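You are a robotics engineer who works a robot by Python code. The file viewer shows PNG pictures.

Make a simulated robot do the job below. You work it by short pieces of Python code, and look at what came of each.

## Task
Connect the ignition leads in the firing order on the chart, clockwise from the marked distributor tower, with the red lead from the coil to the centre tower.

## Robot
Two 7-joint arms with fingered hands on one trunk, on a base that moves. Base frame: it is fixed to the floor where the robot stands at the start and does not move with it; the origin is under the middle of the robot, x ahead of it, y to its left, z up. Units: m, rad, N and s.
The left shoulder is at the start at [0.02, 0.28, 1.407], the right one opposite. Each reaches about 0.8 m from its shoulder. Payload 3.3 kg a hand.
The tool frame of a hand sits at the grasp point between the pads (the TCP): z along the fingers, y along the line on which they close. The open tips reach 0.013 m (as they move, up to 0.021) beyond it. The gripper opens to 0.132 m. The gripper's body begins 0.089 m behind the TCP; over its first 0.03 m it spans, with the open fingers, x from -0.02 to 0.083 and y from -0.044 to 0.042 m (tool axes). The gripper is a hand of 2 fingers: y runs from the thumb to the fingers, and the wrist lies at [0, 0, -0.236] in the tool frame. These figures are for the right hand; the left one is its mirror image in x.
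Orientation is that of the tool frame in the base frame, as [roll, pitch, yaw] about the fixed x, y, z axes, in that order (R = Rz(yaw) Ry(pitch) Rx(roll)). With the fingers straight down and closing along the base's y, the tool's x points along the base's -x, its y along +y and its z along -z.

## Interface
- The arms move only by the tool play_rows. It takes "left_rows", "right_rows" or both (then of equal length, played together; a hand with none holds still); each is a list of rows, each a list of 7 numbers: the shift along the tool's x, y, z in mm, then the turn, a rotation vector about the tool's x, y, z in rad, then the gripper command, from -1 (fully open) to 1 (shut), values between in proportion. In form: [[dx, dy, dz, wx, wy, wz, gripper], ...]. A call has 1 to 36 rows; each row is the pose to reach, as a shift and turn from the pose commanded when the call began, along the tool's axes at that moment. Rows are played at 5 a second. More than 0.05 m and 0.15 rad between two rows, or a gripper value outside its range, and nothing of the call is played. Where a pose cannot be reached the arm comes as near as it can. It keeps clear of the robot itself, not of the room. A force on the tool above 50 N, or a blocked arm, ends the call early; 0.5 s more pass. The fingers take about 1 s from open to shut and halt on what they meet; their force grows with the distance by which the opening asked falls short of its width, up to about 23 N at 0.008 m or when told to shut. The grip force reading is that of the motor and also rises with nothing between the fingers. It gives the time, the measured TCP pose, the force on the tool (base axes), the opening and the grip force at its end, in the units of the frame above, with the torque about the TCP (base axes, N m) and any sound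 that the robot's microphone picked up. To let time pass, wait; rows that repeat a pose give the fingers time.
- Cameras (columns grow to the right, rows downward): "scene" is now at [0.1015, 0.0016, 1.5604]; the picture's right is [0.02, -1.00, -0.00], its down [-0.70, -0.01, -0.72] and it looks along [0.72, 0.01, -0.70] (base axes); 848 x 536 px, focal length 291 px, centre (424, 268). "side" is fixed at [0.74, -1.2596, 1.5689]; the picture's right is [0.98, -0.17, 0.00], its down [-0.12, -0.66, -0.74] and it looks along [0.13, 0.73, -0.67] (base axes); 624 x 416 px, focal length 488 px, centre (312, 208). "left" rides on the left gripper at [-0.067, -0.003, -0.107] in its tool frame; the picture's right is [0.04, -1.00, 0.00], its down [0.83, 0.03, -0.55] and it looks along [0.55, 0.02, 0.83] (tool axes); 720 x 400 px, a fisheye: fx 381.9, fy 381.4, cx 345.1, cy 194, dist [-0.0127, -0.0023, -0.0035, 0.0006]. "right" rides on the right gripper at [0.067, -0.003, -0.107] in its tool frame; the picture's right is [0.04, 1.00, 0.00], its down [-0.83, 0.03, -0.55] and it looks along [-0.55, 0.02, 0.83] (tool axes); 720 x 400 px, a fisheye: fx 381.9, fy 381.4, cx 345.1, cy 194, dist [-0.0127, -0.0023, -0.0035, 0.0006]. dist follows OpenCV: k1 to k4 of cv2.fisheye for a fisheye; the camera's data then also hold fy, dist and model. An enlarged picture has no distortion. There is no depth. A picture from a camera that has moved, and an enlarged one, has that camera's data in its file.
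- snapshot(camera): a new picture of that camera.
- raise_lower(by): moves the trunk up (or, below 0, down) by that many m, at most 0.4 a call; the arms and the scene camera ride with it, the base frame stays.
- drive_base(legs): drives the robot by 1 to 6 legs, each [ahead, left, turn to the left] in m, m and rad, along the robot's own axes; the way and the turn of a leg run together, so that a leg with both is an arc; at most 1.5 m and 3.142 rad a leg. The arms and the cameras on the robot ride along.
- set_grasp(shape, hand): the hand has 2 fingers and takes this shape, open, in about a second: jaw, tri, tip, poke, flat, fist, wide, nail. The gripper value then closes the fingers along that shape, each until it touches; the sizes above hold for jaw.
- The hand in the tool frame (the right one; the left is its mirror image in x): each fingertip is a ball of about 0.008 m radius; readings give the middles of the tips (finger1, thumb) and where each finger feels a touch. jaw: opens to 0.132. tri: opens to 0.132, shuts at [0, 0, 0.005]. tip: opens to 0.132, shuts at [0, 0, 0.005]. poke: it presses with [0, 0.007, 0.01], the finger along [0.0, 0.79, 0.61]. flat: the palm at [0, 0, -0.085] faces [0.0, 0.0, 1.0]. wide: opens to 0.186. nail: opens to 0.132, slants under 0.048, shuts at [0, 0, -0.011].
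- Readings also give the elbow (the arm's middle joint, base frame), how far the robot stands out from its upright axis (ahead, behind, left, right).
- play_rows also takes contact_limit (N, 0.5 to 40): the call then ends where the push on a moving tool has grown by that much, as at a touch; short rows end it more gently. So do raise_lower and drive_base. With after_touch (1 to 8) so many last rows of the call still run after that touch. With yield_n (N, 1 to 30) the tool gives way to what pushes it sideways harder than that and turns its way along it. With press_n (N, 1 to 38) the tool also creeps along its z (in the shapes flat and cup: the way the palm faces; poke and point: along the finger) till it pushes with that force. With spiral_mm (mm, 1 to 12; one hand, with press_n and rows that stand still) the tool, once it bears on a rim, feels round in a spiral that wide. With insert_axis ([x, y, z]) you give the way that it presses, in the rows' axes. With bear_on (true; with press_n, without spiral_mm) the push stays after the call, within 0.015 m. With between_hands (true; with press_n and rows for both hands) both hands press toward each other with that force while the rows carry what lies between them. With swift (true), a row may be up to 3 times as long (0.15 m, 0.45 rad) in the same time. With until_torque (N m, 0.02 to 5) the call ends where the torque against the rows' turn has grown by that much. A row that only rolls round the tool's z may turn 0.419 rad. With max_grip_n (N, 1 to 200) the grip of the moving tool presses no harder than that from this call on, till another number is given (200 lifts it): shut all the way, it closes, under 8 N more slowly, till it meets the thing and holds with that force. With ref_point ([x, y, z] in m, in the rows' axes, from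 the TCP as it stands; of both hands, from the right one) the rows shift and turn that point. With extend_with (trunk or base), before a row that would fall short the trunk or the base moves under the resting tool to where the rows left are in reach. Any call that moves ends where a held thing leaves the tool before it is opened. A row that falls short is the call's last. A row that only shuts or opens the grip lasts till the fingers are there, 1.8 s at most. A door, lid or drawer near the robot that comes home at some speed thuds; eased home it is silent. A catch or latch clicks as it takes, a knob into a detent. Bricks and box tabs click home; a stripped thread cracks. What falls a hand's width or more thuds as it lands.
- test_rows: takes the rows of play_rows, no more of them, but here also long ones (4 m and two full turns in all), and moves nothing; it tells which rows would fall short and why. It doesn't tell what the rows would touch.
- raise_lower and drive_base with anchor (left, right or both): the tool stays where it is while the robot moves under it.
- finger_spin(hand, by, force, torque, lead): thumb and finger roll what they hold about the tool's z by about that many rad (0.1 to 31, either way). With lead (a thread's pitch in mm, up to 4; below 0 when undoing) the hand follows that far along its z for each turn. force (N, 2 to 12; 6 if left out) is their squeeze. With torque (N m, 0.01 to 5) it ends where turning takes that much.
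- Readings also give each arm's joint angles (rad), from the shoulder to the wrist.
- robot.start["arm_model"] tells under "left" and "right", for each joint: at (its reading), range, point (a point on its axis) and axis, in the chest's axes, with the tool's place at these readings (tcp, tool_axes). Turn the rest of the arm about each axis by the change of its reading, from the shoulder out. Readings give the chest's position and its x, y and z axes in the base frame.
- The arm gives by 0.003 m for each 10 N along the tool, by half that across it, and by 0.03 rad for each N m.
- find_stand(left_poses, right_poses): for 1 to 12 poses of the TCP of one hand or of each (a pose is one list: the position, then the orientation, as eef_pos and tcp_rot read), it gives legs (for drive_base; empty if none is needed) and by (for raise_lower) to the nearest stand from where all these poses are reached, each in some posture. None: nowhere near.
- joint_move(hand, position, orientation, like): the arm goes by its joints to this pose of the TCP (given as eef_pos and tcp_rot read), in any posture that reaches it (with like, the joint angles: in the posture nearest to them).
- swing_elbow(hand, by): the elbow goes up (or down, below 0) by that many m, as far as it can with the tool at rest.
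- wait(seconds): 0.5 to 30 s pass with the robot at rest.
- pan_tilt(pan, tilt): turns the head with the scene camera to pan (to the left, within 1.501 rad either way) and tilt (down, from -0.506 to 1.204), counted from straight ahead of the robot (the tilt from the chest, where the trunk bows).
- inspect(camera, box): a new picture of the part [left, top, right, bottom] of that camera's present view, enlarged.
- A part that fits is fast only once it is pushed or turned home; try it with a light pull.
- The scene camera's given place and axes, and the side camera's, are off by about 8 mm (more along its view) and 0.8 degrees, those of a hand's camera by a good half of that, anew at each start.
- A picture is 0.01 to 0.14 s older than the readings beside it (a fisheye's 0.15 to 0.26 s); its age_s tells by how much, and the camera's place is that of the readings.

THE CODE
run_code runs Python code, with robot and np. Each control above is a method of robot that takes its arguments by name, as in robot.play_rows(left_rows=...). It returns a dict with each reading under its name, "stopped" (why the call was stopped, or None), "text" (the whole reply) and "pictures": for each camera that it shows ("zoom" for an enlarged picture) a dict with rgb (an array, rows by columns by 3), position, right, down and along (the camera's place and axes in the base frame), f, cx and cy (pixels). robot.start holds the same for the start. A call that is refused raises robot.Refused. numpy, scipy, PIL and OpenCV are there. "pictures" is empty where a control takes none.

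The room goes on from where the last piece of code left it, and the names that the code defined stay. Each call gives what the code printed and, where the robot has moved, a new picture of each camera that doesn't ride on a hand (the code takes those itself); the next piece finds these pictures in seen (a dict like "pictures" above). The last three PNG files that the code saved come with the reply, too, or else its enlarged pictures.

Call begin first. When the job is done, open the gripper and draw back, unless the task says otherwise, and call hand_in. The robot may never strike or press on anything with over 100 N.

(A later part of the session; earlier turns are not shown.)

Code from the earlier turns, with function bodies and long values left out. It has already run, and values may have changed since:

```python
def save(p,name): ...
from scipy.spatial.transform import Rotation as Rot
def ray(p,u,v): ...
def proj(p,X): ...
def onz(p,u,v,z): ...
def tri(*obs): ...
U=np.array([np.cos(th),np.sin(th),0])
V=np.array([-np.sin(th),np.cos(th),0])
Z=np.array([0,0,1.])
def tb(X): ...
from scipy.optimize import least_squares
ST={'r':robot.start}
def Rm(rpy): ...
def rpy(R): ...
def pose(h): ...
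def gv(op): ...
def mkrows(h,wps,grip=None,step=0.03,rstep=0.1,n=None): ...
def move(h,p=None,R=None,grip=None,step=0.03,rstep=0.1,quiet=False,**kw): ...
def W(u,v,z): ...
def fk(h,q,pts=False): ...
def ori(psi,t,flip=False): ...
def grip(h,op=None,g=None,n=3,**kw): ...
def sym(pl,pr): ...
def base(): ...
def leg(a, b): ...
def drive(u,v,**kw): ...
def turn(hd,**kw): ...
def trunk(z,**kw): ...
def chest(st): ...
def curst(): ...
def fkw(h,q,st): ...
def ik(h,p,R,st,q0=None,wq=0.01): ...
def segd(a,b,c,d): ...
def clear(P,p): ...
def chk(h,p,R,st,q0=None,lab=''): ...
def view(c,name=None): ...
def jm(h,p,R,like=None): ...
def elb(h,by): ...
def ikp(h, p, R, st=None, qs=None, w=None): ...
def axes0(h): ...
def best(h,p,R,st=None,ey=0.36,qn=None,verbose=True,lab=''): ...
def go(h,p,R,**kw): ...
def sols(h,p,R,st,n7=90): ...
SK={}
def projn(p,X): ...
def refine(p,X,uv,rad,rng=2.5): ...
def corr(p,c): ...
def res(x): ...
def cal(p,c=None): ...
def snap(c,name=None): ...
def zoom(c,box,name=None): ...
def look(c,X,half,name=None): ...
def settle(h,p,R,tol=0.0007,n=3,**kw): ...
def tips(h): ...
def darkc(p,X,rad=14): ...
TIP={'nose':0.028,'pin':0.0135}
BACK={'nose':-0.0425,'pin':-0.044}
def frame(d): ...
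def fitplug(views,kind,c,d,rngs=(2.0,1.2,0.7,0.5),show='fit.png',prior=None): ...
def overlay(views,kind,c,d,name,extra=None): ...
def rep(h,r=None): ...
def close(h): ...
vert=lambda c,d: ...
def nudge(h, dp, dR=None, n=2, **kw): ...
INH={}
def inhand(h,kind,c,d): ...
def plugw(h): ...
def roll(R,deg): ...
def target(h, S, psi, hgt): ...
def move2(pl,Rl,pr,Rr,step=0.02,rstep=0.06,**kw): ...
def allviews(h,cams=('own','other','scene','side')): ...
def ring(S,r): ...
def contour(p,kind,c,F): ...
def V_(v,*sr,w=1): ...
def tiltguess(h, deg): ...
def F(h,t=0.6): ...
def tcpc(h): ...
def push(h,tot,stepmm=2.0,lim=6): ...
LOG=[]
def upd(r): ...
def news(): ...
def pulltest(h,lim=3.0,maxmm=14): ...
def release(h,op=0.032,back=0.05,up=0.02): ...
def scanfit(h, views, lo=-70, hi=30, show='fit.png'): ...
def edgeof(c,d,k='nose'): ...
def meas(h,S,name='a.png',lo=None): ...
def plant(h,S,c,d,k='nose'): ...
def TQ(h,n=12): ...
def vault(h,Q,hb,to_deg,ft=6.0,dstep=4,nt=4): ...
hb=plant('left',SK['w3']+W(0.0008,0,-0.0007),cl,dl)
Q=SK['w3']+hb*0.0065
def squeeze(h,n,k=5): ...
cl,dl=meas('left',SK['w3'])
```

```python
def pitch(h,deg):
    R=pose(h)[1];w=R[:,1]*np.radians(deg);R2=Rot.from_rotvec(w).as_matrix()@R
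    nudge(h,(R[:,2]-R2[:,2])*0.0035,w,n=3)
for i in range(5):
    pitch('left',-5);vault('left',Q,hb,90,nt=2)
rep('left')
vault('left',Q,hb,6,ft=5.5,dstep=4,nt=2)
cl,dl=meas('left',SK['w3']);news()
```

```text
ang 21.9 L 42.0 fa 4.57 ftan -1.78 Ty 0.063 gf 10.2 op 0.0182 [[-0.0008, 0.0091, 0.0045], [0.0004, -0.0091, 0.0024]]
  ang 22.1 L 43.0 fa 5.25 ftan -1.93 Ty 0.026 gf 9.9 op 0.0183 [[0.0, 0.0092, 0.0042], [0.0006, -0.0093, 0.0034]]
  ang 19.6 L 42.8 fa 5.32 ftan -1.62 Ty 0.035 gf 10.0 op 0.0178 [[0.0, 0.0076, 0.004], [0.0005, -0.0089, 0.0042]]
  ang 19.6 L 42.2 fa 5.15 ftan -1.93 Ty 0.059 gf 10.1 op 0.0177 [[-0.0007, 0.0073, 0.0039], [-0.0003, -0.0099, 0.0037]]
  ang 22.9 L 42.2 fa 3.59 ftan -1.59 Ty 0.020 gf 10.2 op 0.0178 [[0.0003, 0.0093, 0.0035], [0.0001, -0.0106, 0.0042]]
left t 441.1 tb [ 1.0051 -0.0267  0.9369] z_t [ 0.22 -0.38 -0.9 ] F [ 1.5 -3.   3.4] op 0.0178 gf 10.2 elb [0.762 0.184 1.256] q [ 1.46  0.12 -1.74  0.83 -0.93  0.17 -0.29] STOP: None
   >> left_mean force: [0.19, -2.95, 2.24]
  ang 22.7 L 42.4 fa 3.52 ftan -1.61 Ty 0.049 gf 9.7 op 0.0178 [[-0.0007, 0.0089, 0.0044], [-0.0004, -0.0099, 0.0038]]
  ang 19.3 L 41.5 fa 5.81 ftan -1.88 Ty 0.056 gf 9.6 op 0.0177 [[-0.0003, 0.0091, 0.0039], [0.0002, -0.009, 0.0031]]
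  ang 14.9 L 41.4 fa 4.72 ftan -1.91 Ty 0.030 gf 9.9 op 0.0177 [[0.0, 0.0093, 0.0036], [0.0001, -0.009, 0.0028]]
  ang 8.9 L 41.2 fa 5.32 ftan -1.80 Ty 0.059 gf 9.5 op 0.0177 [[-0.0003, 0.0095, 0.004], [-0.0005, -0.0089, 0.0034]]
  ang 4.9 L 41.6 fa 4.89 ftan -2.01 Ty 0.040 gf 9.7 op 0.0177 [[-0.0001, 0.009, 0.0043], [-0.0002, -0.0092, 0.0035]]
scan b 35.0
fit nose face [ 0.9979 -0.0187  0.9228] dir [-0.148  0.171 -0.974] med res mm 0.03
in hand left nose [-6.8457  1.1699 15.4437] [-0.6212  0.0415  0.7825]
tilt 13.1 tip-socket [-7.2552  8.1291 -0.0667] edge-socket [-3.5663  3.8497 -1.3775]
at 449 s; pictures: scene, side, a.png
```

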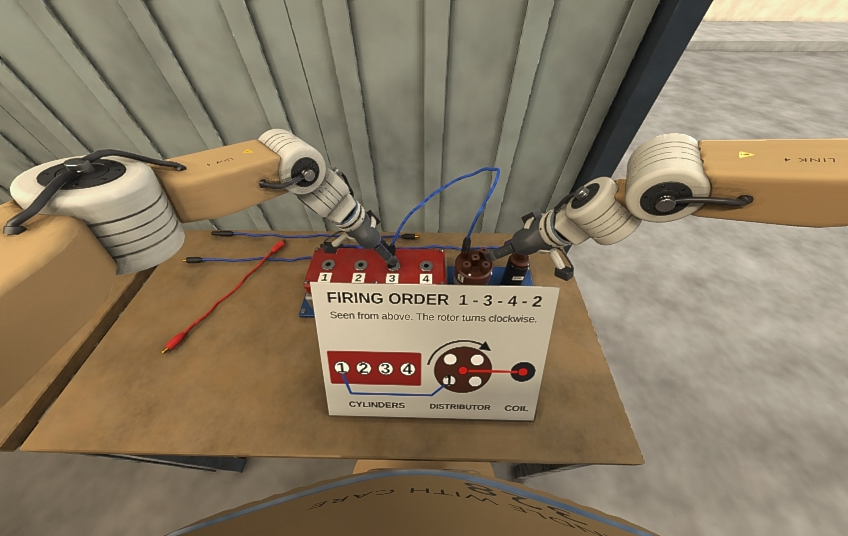

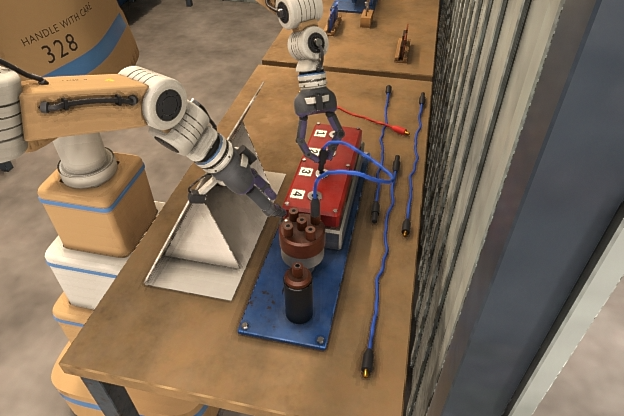

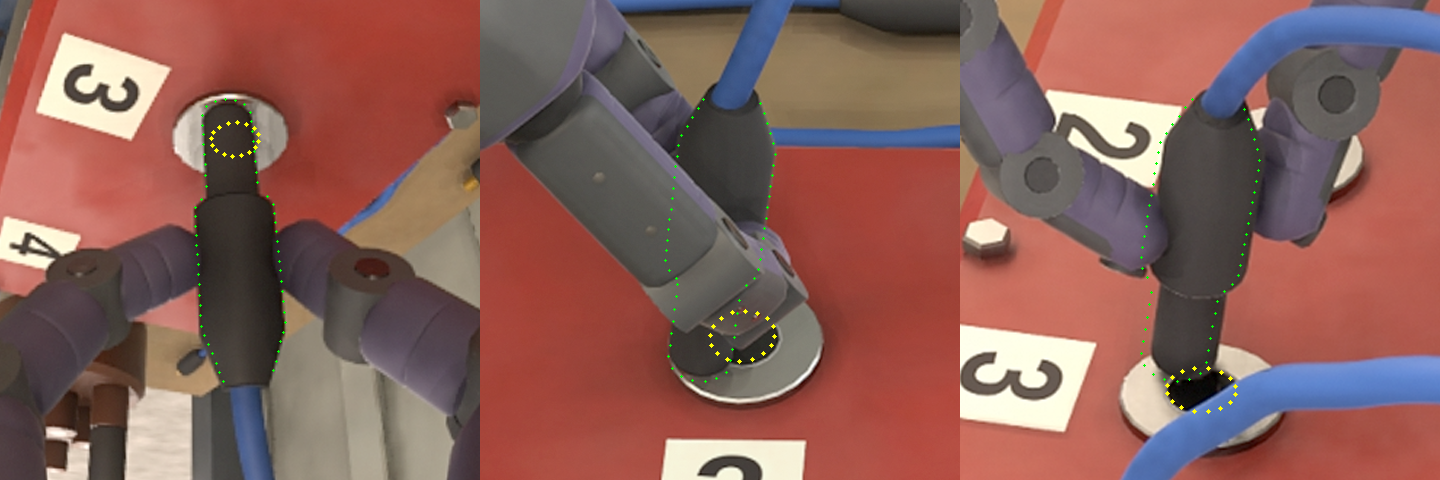

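```python
vault('left',Q,hb,-5,ft=6,dstep=4,nt=1)
squeeze('left',200)
nudge('left',Z*0.016,n=4);print(F('left'))
def meas(h,S,name='a.png',side=((0.004,0.03),(-0.042,-0.026)),scene=((0.018,0.03),(-0.042,-0.031))):
    VV=allviews(h,('own','scene','side'));k=INH[h][0]
    vs=[VV['own']]+([V_(VV['side'],*side)] if side else [])+([V_(VV['scene'],*scene)] if scene else [])
    c,d=scanfit(h,vs,show=None)
    overlay(list(VV.values()),k,c,d,name,extra=ring(S,0.0066 if k=='nose' else 0.004))
    print('tilt %.1f'%np.degrees(np.arccos(-d[2])),'tip-socket',tb(c+d*TIP[k]-S)*1000);return c,d
cl,dl=meas('left',SK['w3']);news()
```

```text
ang 4.8 L 41.6 fa 4.67 ftan -2.33 Ty 0.038 gf 9.8 op 0.0177 [[0.0003, 0.0089, 0.0035], [0.0003, -0.0094, 0.0028]]
  ang 1.7 L 40.1 fa 5.36 ftan -1.86 Ty 0.081 gf 9.9 op 0.0187 [[-0.0003, 0.0101, 0.0043], [0.0006, -0.0096, 0.003]]
  ang -2.6 L 40.2 fa 6.46 ftan -1.46 Ty 0.049 gf 10.1 op 0.0189 [[0.0001, 0.01, 0.0054], [-0.0002, -0.009, 0.0027]]
  ang -4.6 L 40.4 fa 4.29 ftan -1.83 Ty 0.042 gf 9.8 op 0.0189 [[0.0002, 0.0103, 0.0048], [-0.0005, -0.0087, 0.0031]]
squeeze 200 gf 22.7 op 0.0173 None
[ 0.14  0.18 -0.32]
scan b 32.5
fit nose face [ 0.9944 -0.0111  0.937 ] dir [-0.093  0.131 -0.987] med res mm 0.10
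in hand left nose [-6.1728  0.7668 13.7337] [-0.5682  0.0162  0.8227]
tilt 9.2 tip-socket [-9.1715 14.581  13.8013]
at 457 s; pictures: scene, side, a.png
```

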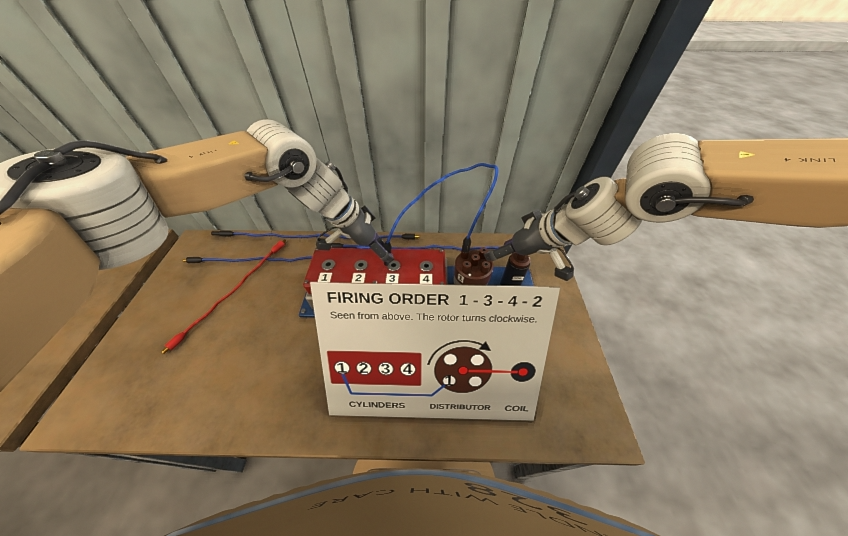

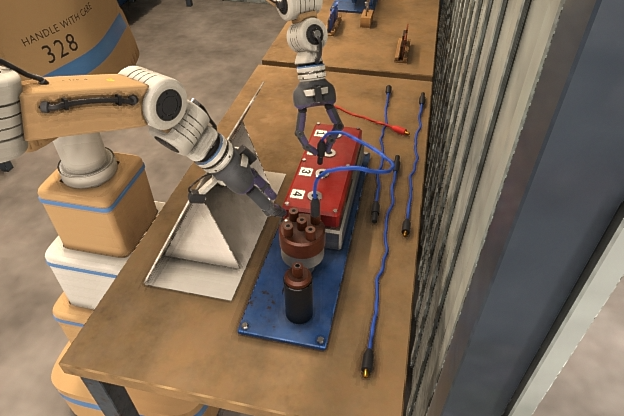

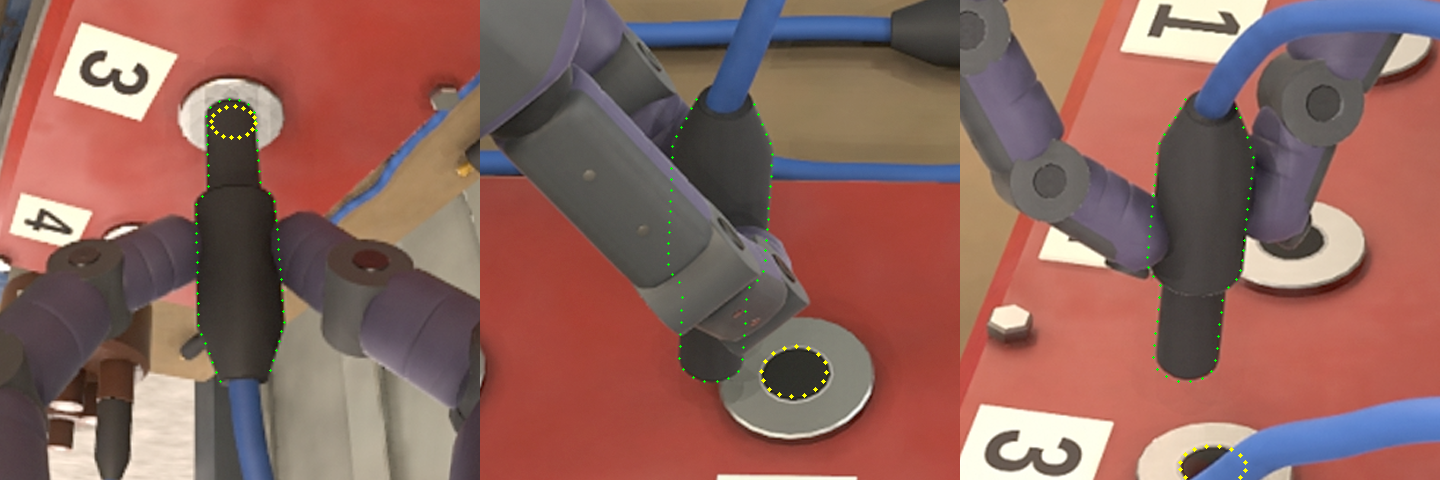

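```python
def align(h,S,c,d,hgt,rot=True):
    k=INH[h][0];tip=c+d*TIP[k];P=tcpc(h)
    ax=np.cross(d,-Z);s=np.linalg.norm(ax);w=ax/max(s,1e-9)*np.arcsin(s) if rot else np.zeros(3)
    Pn=S+Z*hgt-Rot.from_rotvec(w).as_matrix()@(tip-P)
    nudge(h,Pn-P,w,n=max(3,int(np.linalg.norm(Pn-P)/0.004)),contact_limit=4);return F(h,0.8)
print(align('left',SK['w3'],cl,dl,0.004))
cl,dl=meas('left',SK['w3']);rep('left');news()
```

```text
[ 0.26  0.43 -0.19]
scan b 35.0
fit nose face [ 1.0016 -0.0222  0.9278] dir [-0.005  0.013 -1.   ] med res mm 0.07
in hand left nose [-6.687  -0.3817 14.7624] [-0.5741  0.0163  0.8186]
tilt 0.8 tip-socket [0.4434 0.2235 4.2401]
left t 459.0 tb [ 0.9996 -0.0201  0.9438] z_t [ 0.3  -0.48 -0.83] F [ 0.1  1.7 -0.6] op 0.0172 gf 22.9 elb [0.751 0.247 1.244] q [ 1.4   0.33 -1.68  1.14 -0.76  0.06 -0.27] STOP: None
   >> left_mean force: [0.41, 0.29, -0.19]
at 459 s; pictures: scene, side, a.png
```

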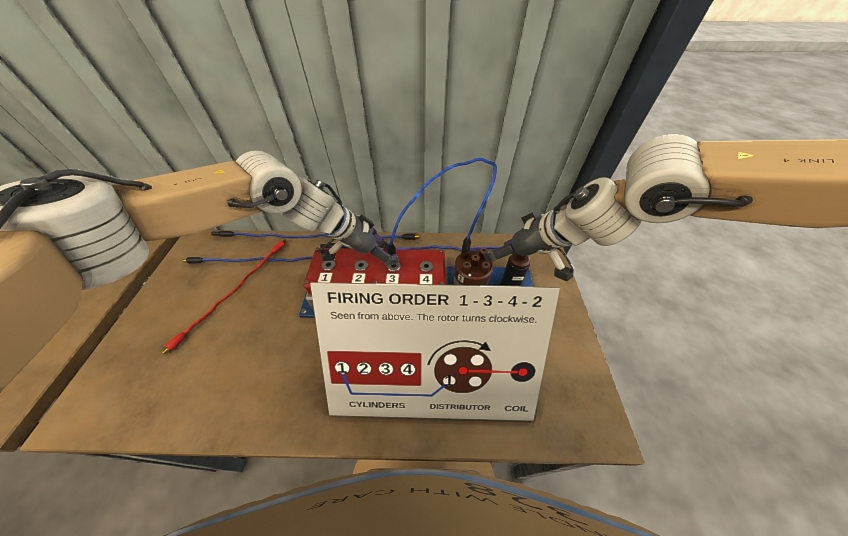

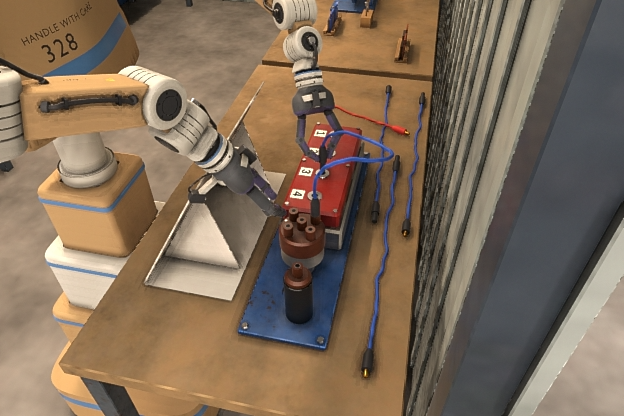

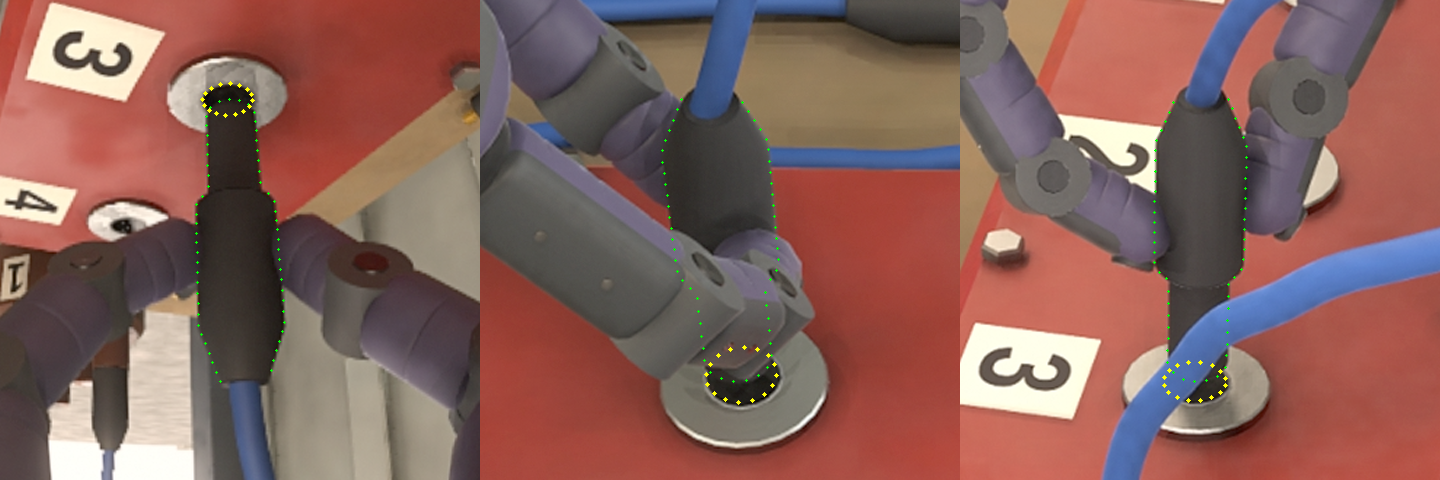

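```python
def push(h,tot,stepmm=2.0,lim=6):
    z0=tcpc(h);done=0
    while done<tot-1e-6:
        s=min(stepmm,tot-done);r=nudge(h,-Z*s*0.001,n=2,contact_limit=min(lim,8));done+=s
        f=F(h,0.5);print('cmd %.1f'%done,'moved',tb(tcpc(h)-z0).round(4)*1000,'F',f,'gf',ST['r'][h+'_finger_force'],r['stopped'] and 'STOP');news()
        if r['stopped'] or f[2]>lim: break
def seeview(h,S,name='a.png'):
    k=INH[h][0];VV=allviews(h,('own','scene','side'));overlay(list(VV.values()),k,S,-Z,name,extra=ring(S,0.0066 if k=='nose' else 0.004));return VV
push('left',24,3,6)
seeview('left',SK['w3']);
```

```text
cmd 3.0 moved [-0.   2.1 -2.2] F [ 0.18  0.13 -0.43] gf 23.3 None
cmd 6.0 moved [ 0.9 -1.4 -6. ] F [ 0.07  0.14 -0.77] gf 22.9 None
cmd 9.0 moved [ 0.3  1.1 -8.9] F [ 0.54 -0.66 -0.77] gf 23.3 None
cmd 12.0 moved [ -0.7  -0.6 -10.9] F [ 0.5  -0.63 -0.46] gf 22.9 None
cmd 15.0 moved [ -0.5  -0.3 -13.6] F [-0.17 -1.14  2.06] gf 22.7 None
cmd 18.0 moved [  0.6   0.3 -16.4] F [0.4  0.05 4.31] gf 22.9 None
cmd 21.0 moved [ -0.   -0.4 -18.9] F [ 0.06 -0.59  2.87] gf 23.1 None
cmd 24.0 moved [  0.2  -0.4 -22. ] F [-0.43  0.51  5.7 ] gf 23.2 None
at 469 s; pictures: scene, side, a.png
```

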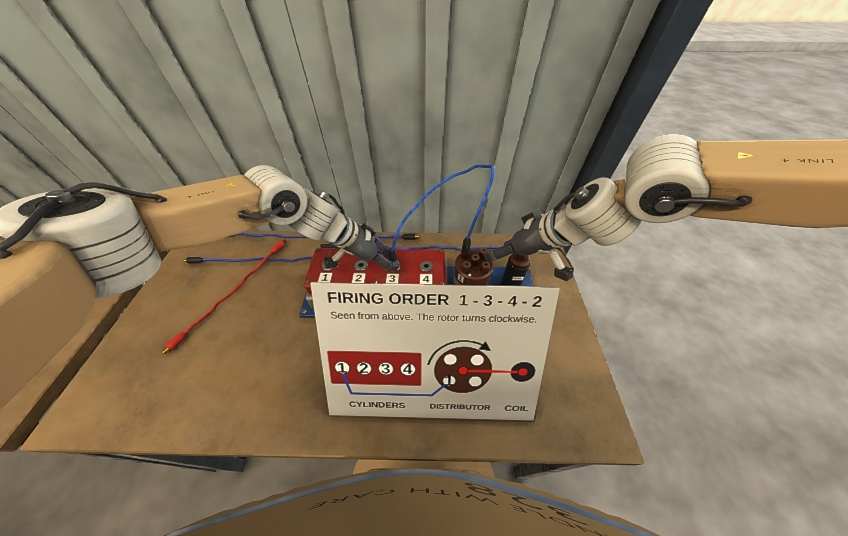

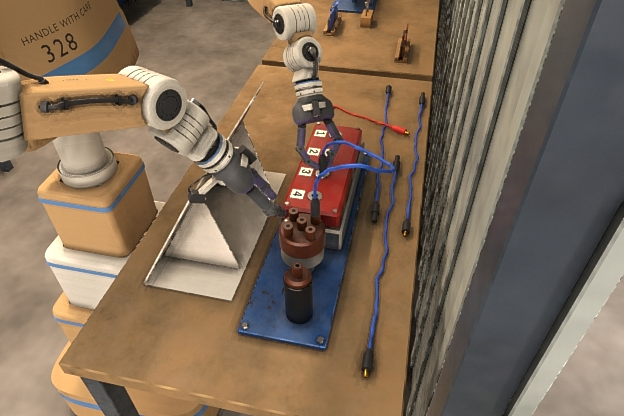

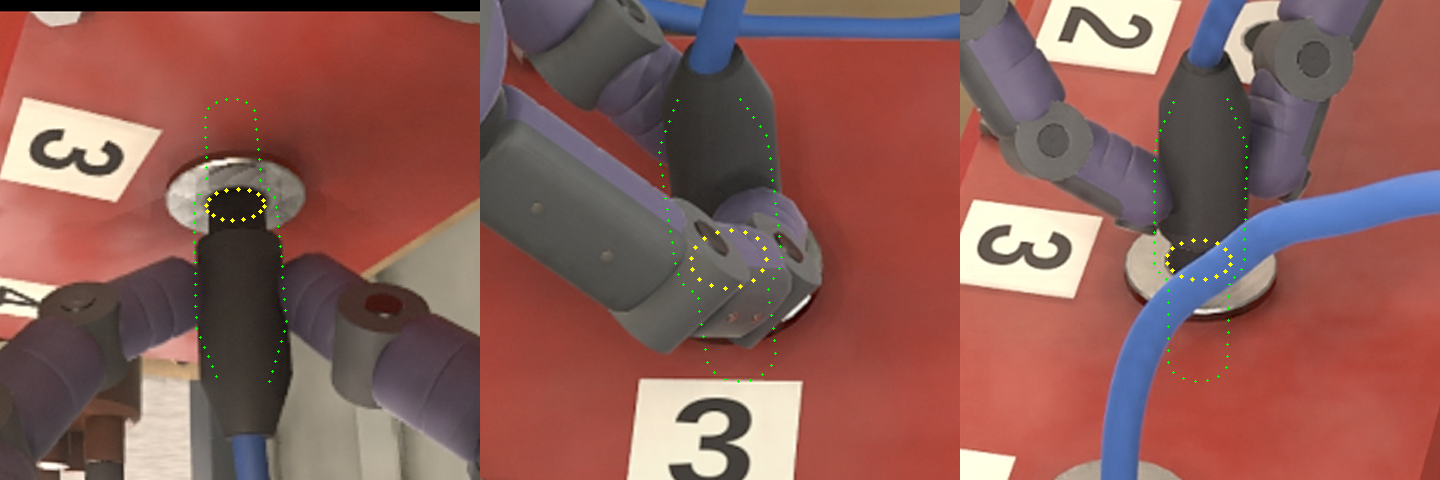

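```python
push('left',24,2,19)
seeview('left',SK['w3']);print(ST['r'].get('left_touch'))
```

```text
cmd 2.0 moved [ 0.5  0.2 -1.2] F [-0.89 -0.09  8.7 ] gf 22.9 None
cmd 4.0 moved [-0.6 -0.2 -1.4] F [-0.27  0.07  9.93] gf 23.1 None
cmd 6.0 moved [ 1.3 -0.8 -2.7] F [-0.37  0.58 12.04] gf 23.0 None
cmd 8.0 moved [-1.4 -0.5 -5.9] F [-0.1   0.15  9.83] gf 23.0 None
cmd 10.0 moved [-0.4 -1.1 -7.4] F [-0.99  1.57 10.7 ] gf 22.9 None
cmd 12.0 moved [-0.8  0.1 -8.5] F [-1.79  1.72 11.33] gf 22.8 None
cmd 14.0 moved [ -0.2  -0.5 -11.2] F [-0.94  0.28 10.27] gf 23.8 None
   NEWS (477.5, 'heard: snap')
cmd 16.0 moved [ -0.2  -0.5 -11.7] F [-1.46  1.49 14.25] gf 22.6 None
cmd 18.0 moved [  0.4  -0.1 -11.4] F [-2.01  2.35 16.58] gf 22.9 None
cmd 20.0 moved [  0.6  -0.4 -12.5] F [-3.59  2.78 20.64] gf 23.1 None
[[-0.0002, 0.0104, 0.0032], [-0.0002, -0.0086, 0.003]]
at 481 s; pictures: scene, side, a.png
```

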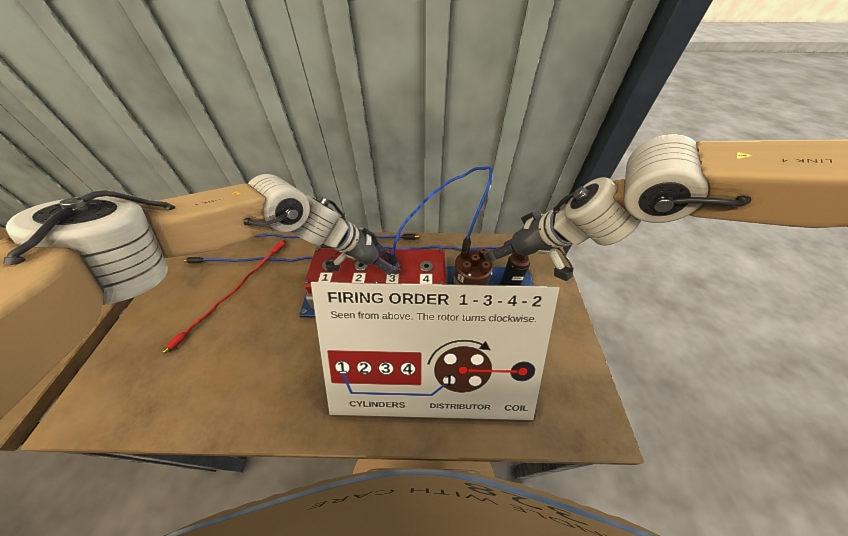

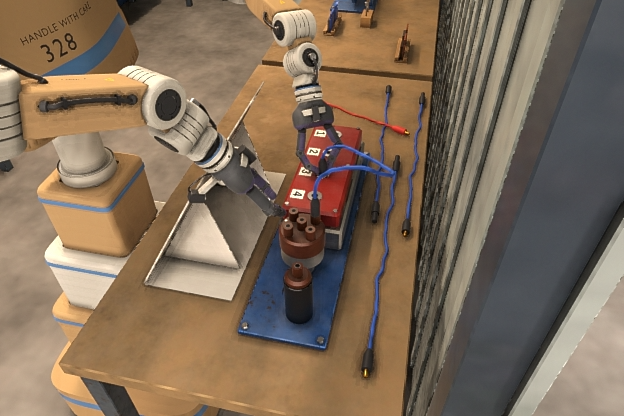

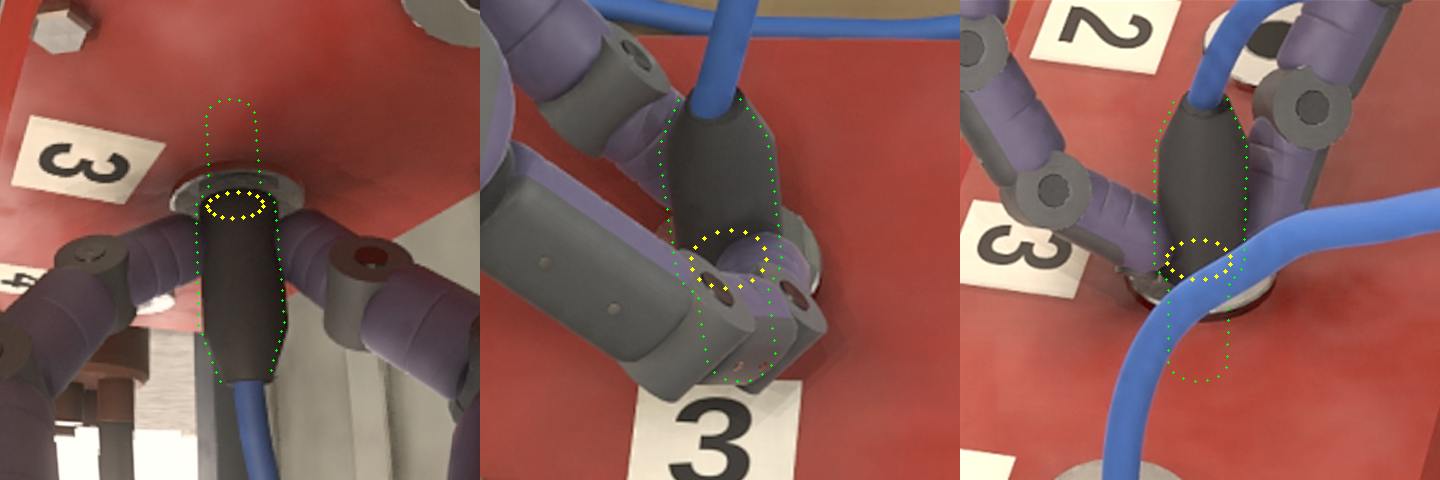

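```python
def pulltest(h,lim=2.5,maxmm=20):
    z0=tcpc(h);f=F(h,0.5)
    for i in range(12):
        nudge(h,Z*np.clip((f[2]+lim+1)*0.0004,0.001,0.004),n=2);f=F(h,0.5);print('  pull',tb(tcpc(h)-z0).round(4)*1000,'F',f)
        if f[2]<-lim: break
    nudge(h,-Z*0.003,n=2);print('  back',F(h));news();return f
pulltest('left')
release('left',back=0.06,up=0.05)
move('right',W(0.93,-0.33,1.15),ori(35,45),step=0.02)
move('left',W(0.93,0.15,1.15),ori(-35,45,True),step=0.02)
look('scene',W(1.02,-0.1,0.96),75,'a.png');look('side',W(1.03,-0.1,0.95),75,'b.png');
```

```text
pull [-0.4 -0.2  0.3] F [-3.87  1.49 13.06]
  pull [-1.2  0.6 -0.3] F [-2.03  0.57  4.41]
  pull [-1.2  0.8  1.7] F [-0.85 -1.79 -0.86]
  pull [-1.2  1.   1.8] F [-0.89 -2.41 -3.39]
  back [-1.83 -0.19  2.11]
left t 495.4 tb [0.9705 0.0281 1.015 ] z_t [ 0.3  -0.48 -0.82] F [ 0.7 -1.  -0.3] op 0.0332 gf 0.1 elb [0.731 0.31  1.284] q [ 1.54  0.57 -1.62  1.48 -0.9   0.04 -0.15] STOP: None
right t 497.7 tb [ 0.9305 -0.3311  1.1508] z_t [ 0.58  0.4  -0.71] F [-0.3  0.2  0.6] op 0.0313 gf 0.1 elb [ 0.643 -0.621  1.36 ] q [ 2.01  1.04 -1.8   2.14 -0.89 -0.13  0.52] STOP: None
left t 500.1 tb [0.9294 0.1497 1.1508] z_t [ 0.58 -0.4  -0.71] F [ 0.3 -0.7  0.6] op 0.0333 gf 0.0 elb [0.626 0.422 1.318] q [ 1.7   1.09 -1.4   2.06 -1.06 -0.1   0.37] STOP: None
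at 500 s; pictures: scene, side, a.png, b.png
```

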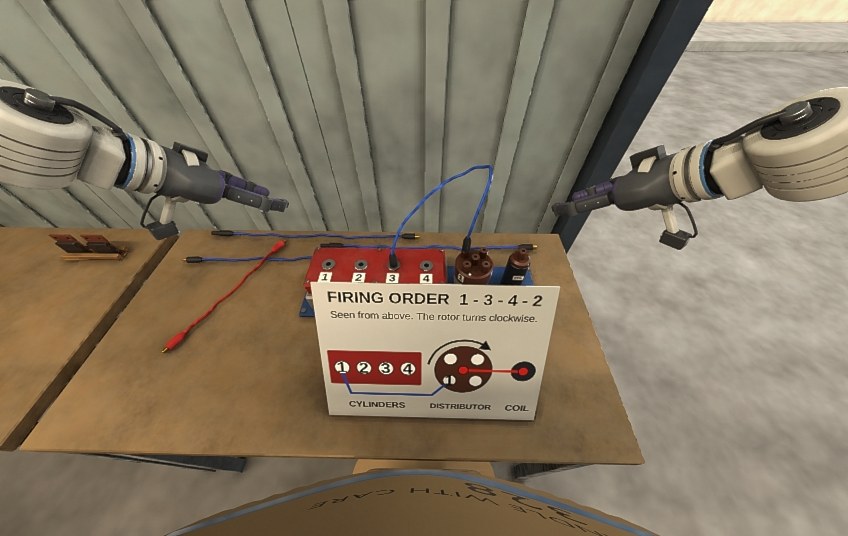

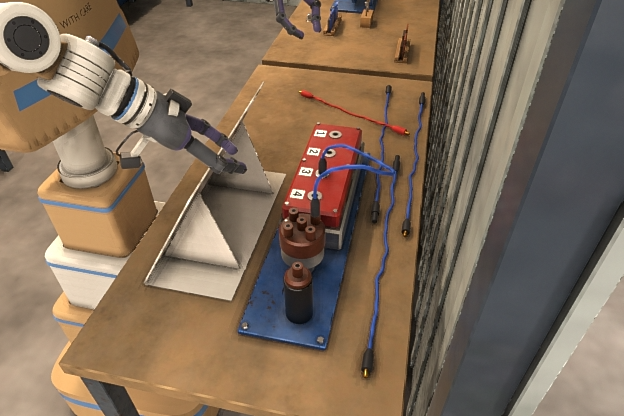

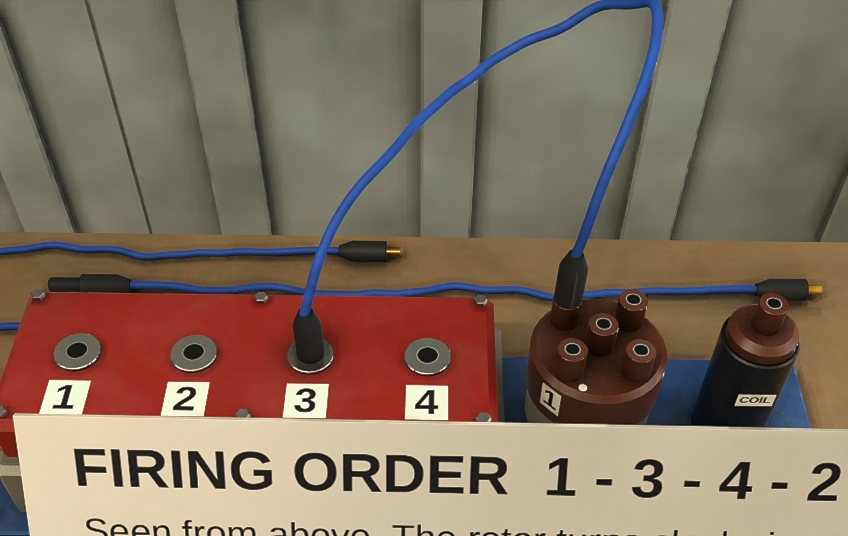

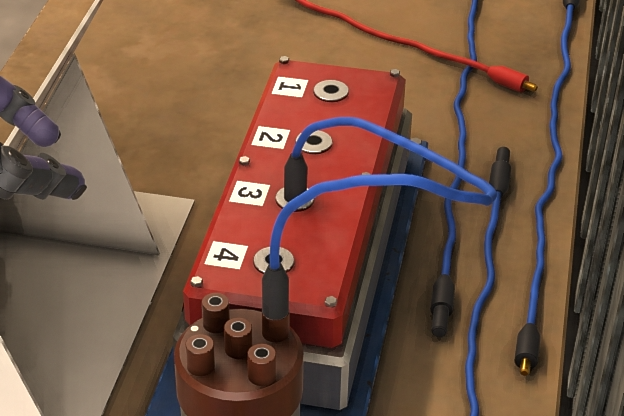

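```python
d1=snap('side')
drive(0.25,-0.11);drive(0.25,0.30)
trunk(1.2)
d2=snap('side');zoom('side',[60,0,300,160],'a.png')
for st in ([0.45,0.30,55,1.2],[0.45,0.30,45,1.17],[0.45,0.30,65,1.2]):
    best('right',W(1.087,0.592,0.792),ori(90,58,True),st,lab=str(st))
    best('right',W(0.838,0.497,0.794),ori(157,5,True),st,lab='  R1')
    best('right',W(0.70,0.58,0.794),ori(100,5,True),st,lab='  R1 put')
```

```text
base [ 0.2421 -0.1126  0.8333] stop None
base [0.256  0.2898 0.8333] stop None
chest [0.3555, 0.1687, 1.2005] stop None
[0.45, 0.3, 55, 1.2]   best right mg 0.54 q [ 0.79  0.14  1.22  0.59 -0.7  -1.07  0.52] elb [0.87 0.29 1.01] wr [1.09 0.39 0.92] chart [0.166, 0.208, 0.345, 0.408] fkerr 0.0009
  R1   best right mg 0.44 q [ 1.59  0.45 -2.05  1.64 -1.02  0.04  2.55] elb [0.93 0.32 1.19] wr [0.86 0.49 1.03] chart [0.219, 0.301, 0.402, 0.402] fkerr 0.0009
  R1 put   best right mg 0.36 q [ 1.53 -0.04 -1.97  1.43 -1.11 -0.04 -2.45] elb [0.83 0.42 1.18] wr [0.7  0.56 1.03] chart [0.234, 0.36, 0.488, 0.486] fkerr 0.0009
[0.45, 0.3, 45, 1.17]   no solution
  R1   best right mg 0.43 q [ 1.7   0.17 -2.13  1.43 -0.98  0.25  2.48] elb [0.89 0.3  1.19] wr [0.86 0.49 1.03] chart [0.201, 0.275, 0.397, 0.402] fkerr 0.0011
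  R1 put   best right mg 0.17 q [ 1.49 -0.23 -1.79  1.15 -1.28 -0.02 -2.71] elb [0.79 0.38 1.14] wr [0.7  0.56 1.03] chart [0.217, 0.316, 0.487, 0.486] fkerr 0.0009
[0.45, 0.3, 65, 1.2]   best right mg 0.55 q [ 1.07  0.15  1.74  0.93  0.91 -1.34 -1.25] elb [0.88 0.4  1.06] wr [1.09 0.39 0.92] chart [0.228, 0.313, 0.399, 0.408] fkerr 0.0011
  R1   best right mg 0.35 q [ 1.54  0.73 -1.98  1.88 -1.09 -0.1   2.65] elb [0.97 0.34 1.18] wr [0.86 0.49 1.03] chart [0.231, 0.323, 0.402, 0.402] fkerr 0.0008
  R1 put   best right mg 0.44 q [ 1.6   0.15 -2.07  1.7  -1.02 -0.1  -2.21] elb [0.85 0.46 1.19] wr [0.7  0.56 1.03] chart [0.24, 0.407, 0.488, 0.486] fkerr 0.0009
at 506 s; pictures: scene, side, a.png
```

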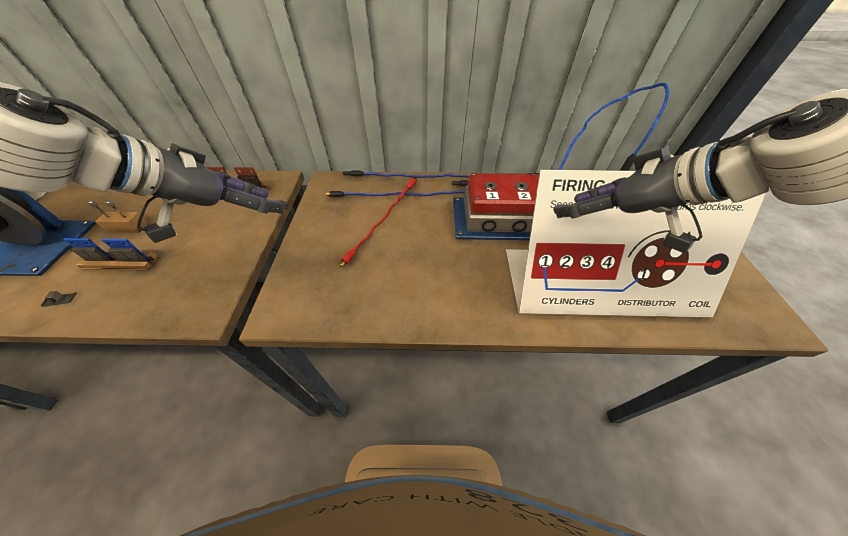

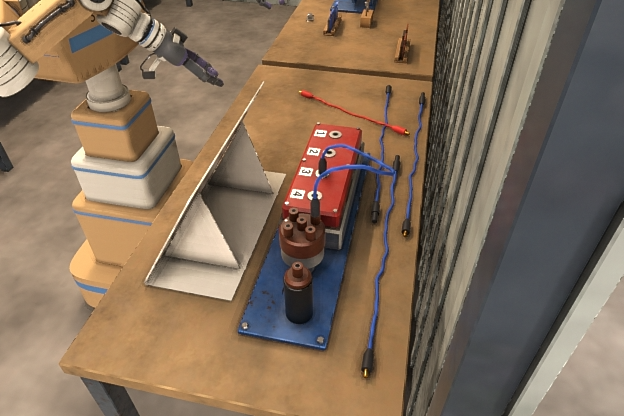

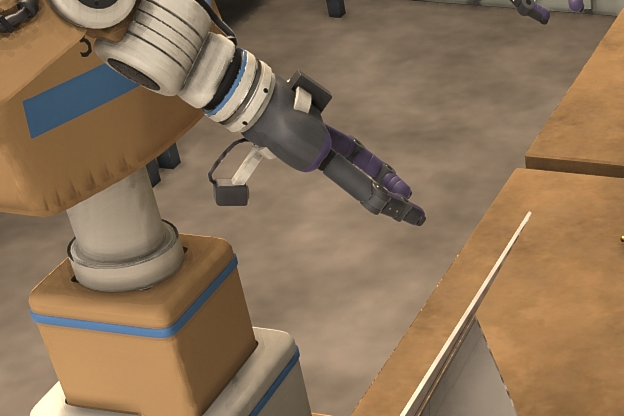

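```python
zz=zoom('side',[60,0,300,160]);b0=base()
def sym2(pl,pr):
    f=lambda x: np.r_[projn(zz,W(b0[0]+x[0],b0[1]+x[1],x[2]))[0]-pl,projn(zz,W(b0[0]+x[0],b0[1]-x[1],x[2]))[0]-pr]
    s=least_squares(f,[0.1,0.1,0.7]);return s.x.round(3),s.fun.round(1)
print('tan stripe',sym2([237,260],[170,333]))
for hw in (0.12,0.16,0.2):
    o,d=ray(zz,50,217);t=((b0[1]-hw)-o@V)/(d@V);print(hw,tb(o+t*d)-[b0[0],b0[1],0])
o,d=ray(d2,75,170);t=((b0[1]-0.115)-o@V)/(d@V);print('grey stripe rear right',tb(o+t*d)-[b0[0],b0[1],0])
s=snap('scene');print('leg foot',tb(onz(s,340,415,0)),tb(onz(s,612,421,0)))
print('apron bottom',[ (u,round(float(tb(o+d*(u-o@U)/(d@U))[2]),3)) for o,d in [ray(s,420,354)] for u in (0.62,0.64,0.66)])
for p in [(72,262),(75,280),(100,305),(189,160)]: print('base',tb(onz(d2,*p,0.15))-[b0[0],b0[1],0])
```

```text
tan stripe (array([0.097, 0.084, 0.777]), array([ 0.4,  0.3, -0.3, -0.3]))
0.12 [ 0.0235 -0.12    0.9323]
0.16 [ 0.058 -0.16   0.957]
0.2 [ 0.0924 -0.2     0.9817]
grey stripe rear right [-0.1127 -0.115   0.6064]
leg foot [ 0.632   0.6565 -0.    ] [ 0.6418 -0.483   0.    ]
apron bottom [(0.62, 0.708), (0.64, 0.659), (0.66, 0.61)]
base [-0.2751 -0.144   0.15  ]
base [-0.2122 -0.2212  0.15  ]
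base [-0.0591 -0.3032  0.15  ]
base [-0.102   0.5733  0.15  ]
at 506 s; pictures: 912_zoom.png
```

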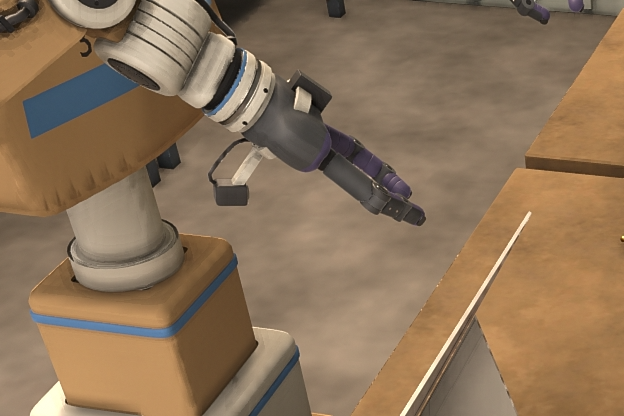

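```python
turn(58);drive(0.44,0.30)
upd(robot.pan_tilt(pan=-0.6,tilt=0.85))
Rv=ori(157,5,False)
go('right',W(0.838,0.497,0.93),Rv,qn=ST['r']['right_joint angles'])
grip('right',0.04)
move('right',W(0.838,0.497,0.84),Rv,step=0.02)
upd(robot.wait(seconds=0.5));P1=snap('right','a.png');news()
```

```text
base [ 0.2543  0.2949 58.6447] stop None
base [ 0.4363  0.2971 58.1291] stop None
   best right mg 0.25 q [ 1.94  0.59 -1.98  1.85 -1.22  0.28 -0.48] elb [0.93 0.3  1.28] wr [0.86 0.49 1.17] chart [0.238, 0.342, 0.425, 0.406] fkerr 0.0010
right t 514.2 tb [0.8372 0.4985 0.9288] z_t [-0.08  0.03 -1.  ] F [-0.1  0.7 -0.4] op 0.0313 gf 0.1 elb [0.935 0.304 1.292] q [ 2.01  0.58 -2.06  1.88 -1.14  0.29 -0.44] STOP: None
right t 517.2 tb [0.8373 0.4955 0.8411] z_t [-0.08  0.03 -1.  ] F [ 0.  -0.1  0.5] op 0.0395 gf 0.0 elb [0.94  0.32  1.235] q [ 1.78  0.55 -2.12  1.81 -1.02  0.09 -0.49] STOP: None
at 518 s; pictures: scene, side, a.png
```

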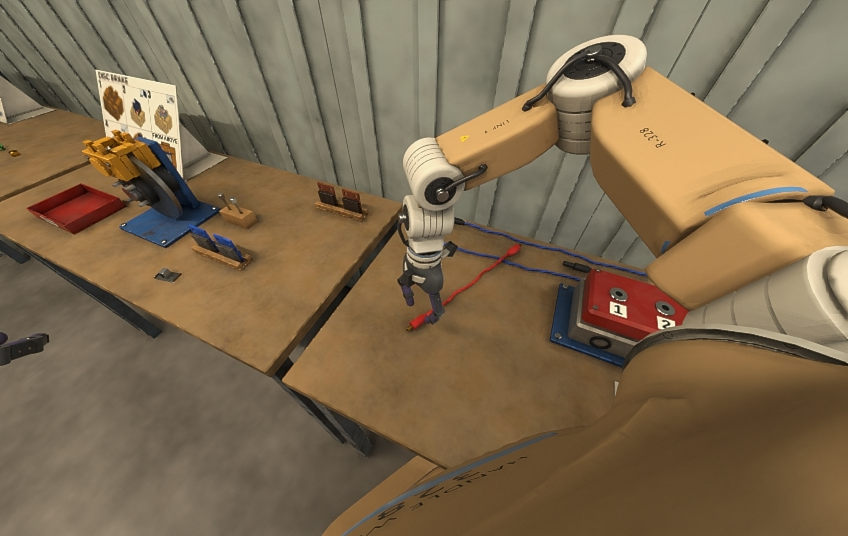

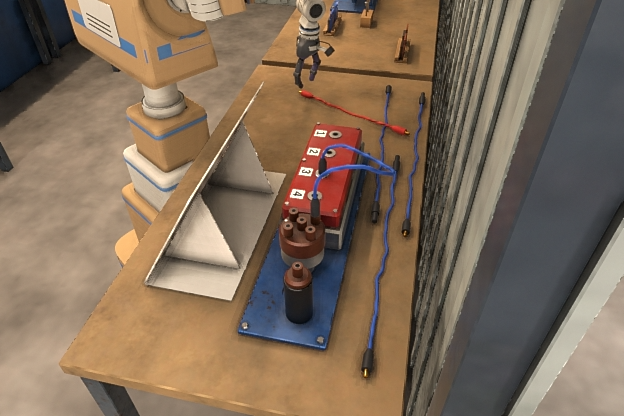

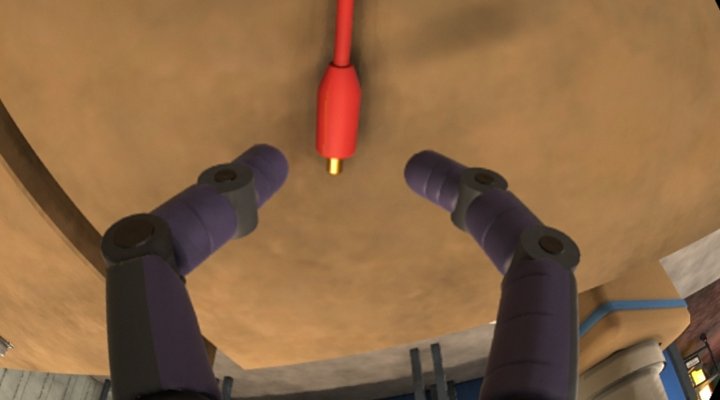

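```python
ZP=0.7893
def tablefit(P,kind,back,tip,show='fit.png'):
    b=onz(P,*back,ZP);t=onz(P,*tip,ZP);d=(t-b)/np.linalg.norm(t-b);c=(b+t)/2-d*(BACK[kind]+TIP[kind])/2
    print('len',np.linalg.norm(t-b))
    c,d=fitplug([P],kind,c,d,prior=lambda c,d:np.array([(c[2]-ZP)*1000*2,d[2]*60]),show=show)
    print('heading',np.degrees(np.arctan2(d@V,d@U)));return c,d
def tablegrasp(h,c,d,tilt,flip,s=0.018):
    psi=np.degrees(np.arctan2(d@V,d@U));R=ori(psi,tilt,flip);P=c-d*s;P[2]=ZP;T=P-R[:,2]*0.0045
    grip(h,0.034)
    move(h,T+Z*0.02,R,step=0.015,rstep=0.06,quiet=True);upd(robot.wait(seconds=0.5))
    e=T+Z*0.02-tcpc(h);Rr=pose(h)[1];nudge(h,e,Rot.from_matrix(R@Rr.T).as_rotvec());upd(robot.wait(seconds=0.5))
    print('hover err',tb(T+Z*0.02-tcpc(h))*1000)
    r=nudge(h,-Z*0.024,n=10,contact_limit=2.5);print('stop',r['stopped'] and 'contact',r.get(h+'_touch'),'err',tb(T-tcpc(h))*1000)
    nudge(h,Z*0.0008,n=1);close(h);LOG.clear();return R
c,d=tablefit(P1,'pin',(343,64),(334,175))
Rv=tablegrasp('right',c,d,5,False)
p=pose('right')[0]
move('right',p+Z*0.02,None,step=0.01)
move('right',W(0.75,0.535,0.812),ori(150,5),step=0.012,rstep=0.05)
move('right',W(0.70,0.60,0.812),ori(110,5),step=0.012,rstep=0.05)
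snap('right','a.png');
```

```text
len 0.057424613387842896
fit pin face [0.8211 0.5059 0.7893] dir [-0.909  0.417 -0.001] med res mm 0.06
heading 155.3642862075037
hover err [ 1.1286 -1.4585 -0.9849]
stop contact [[0.0046, 0.0243, 0.0141], None] err [ 1.0009 -1.2321 -1.8909]
right t 526.5 tb [0.8379 0.499  0.7946] z_t [-0.08  0.04 -1.  ] F [0.9 0.4 0.5] op 0.0182 gf 22.7 elb [0.937 0.33  1.202] q [ 1.66  0.52 -2.14  1.71 -0.95  0.03 -0.53] STOP: None
   >> right_mean force: [0.06, 0.14, 0.44]
   touch [[0.0, 0.008, 0.0031], [0.0003, -0.01, 0.0026]] tips [[0.0002, 0.0136, 0.0041], [0.0005, -0.0166, 0.003]]
right t 527.9 tb [0.8375 0.4982 0.8158] z_t [-0.08  0.04 -1.  ] F [ 0.2 -1.   0.4] op 0.0014 gf 0.0 elb [0.936 0.324 1.215] q [ 1.71  0.53 -2.12  1.75 -0.99  0.05 -0.51] STOP: stopped in row 3 (right hand): the held thing left the tool; the commanded pose is now the measured one
   >> heard: thud
right t 530.0 tb [0.7493 0.5365 0.8107] z_t [-0.08  0.04 -1.  ] F [-0.8  0.8 -0.4] op 0.0001 gf 22.9 elb [0.891 0.385 1.201] q [ 1.64  0.28 -2.02  1.7  -1.05  0.   -0.19] STOP: None
right t 533.3 tb [0.6988 0.6003 0.8134] z_t [-0.03  0.09 -1.  ] F [-0.6 -0.2  0.8] op 0.0001 gf 23.2 elb [0.834 0.426 1.178] q [ 1.56  0.04 -1.88  1.42 -1.17 -0.04  0.48] STOP: None
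at 533 s; pictures: scene, side, fit.png, a.png
```

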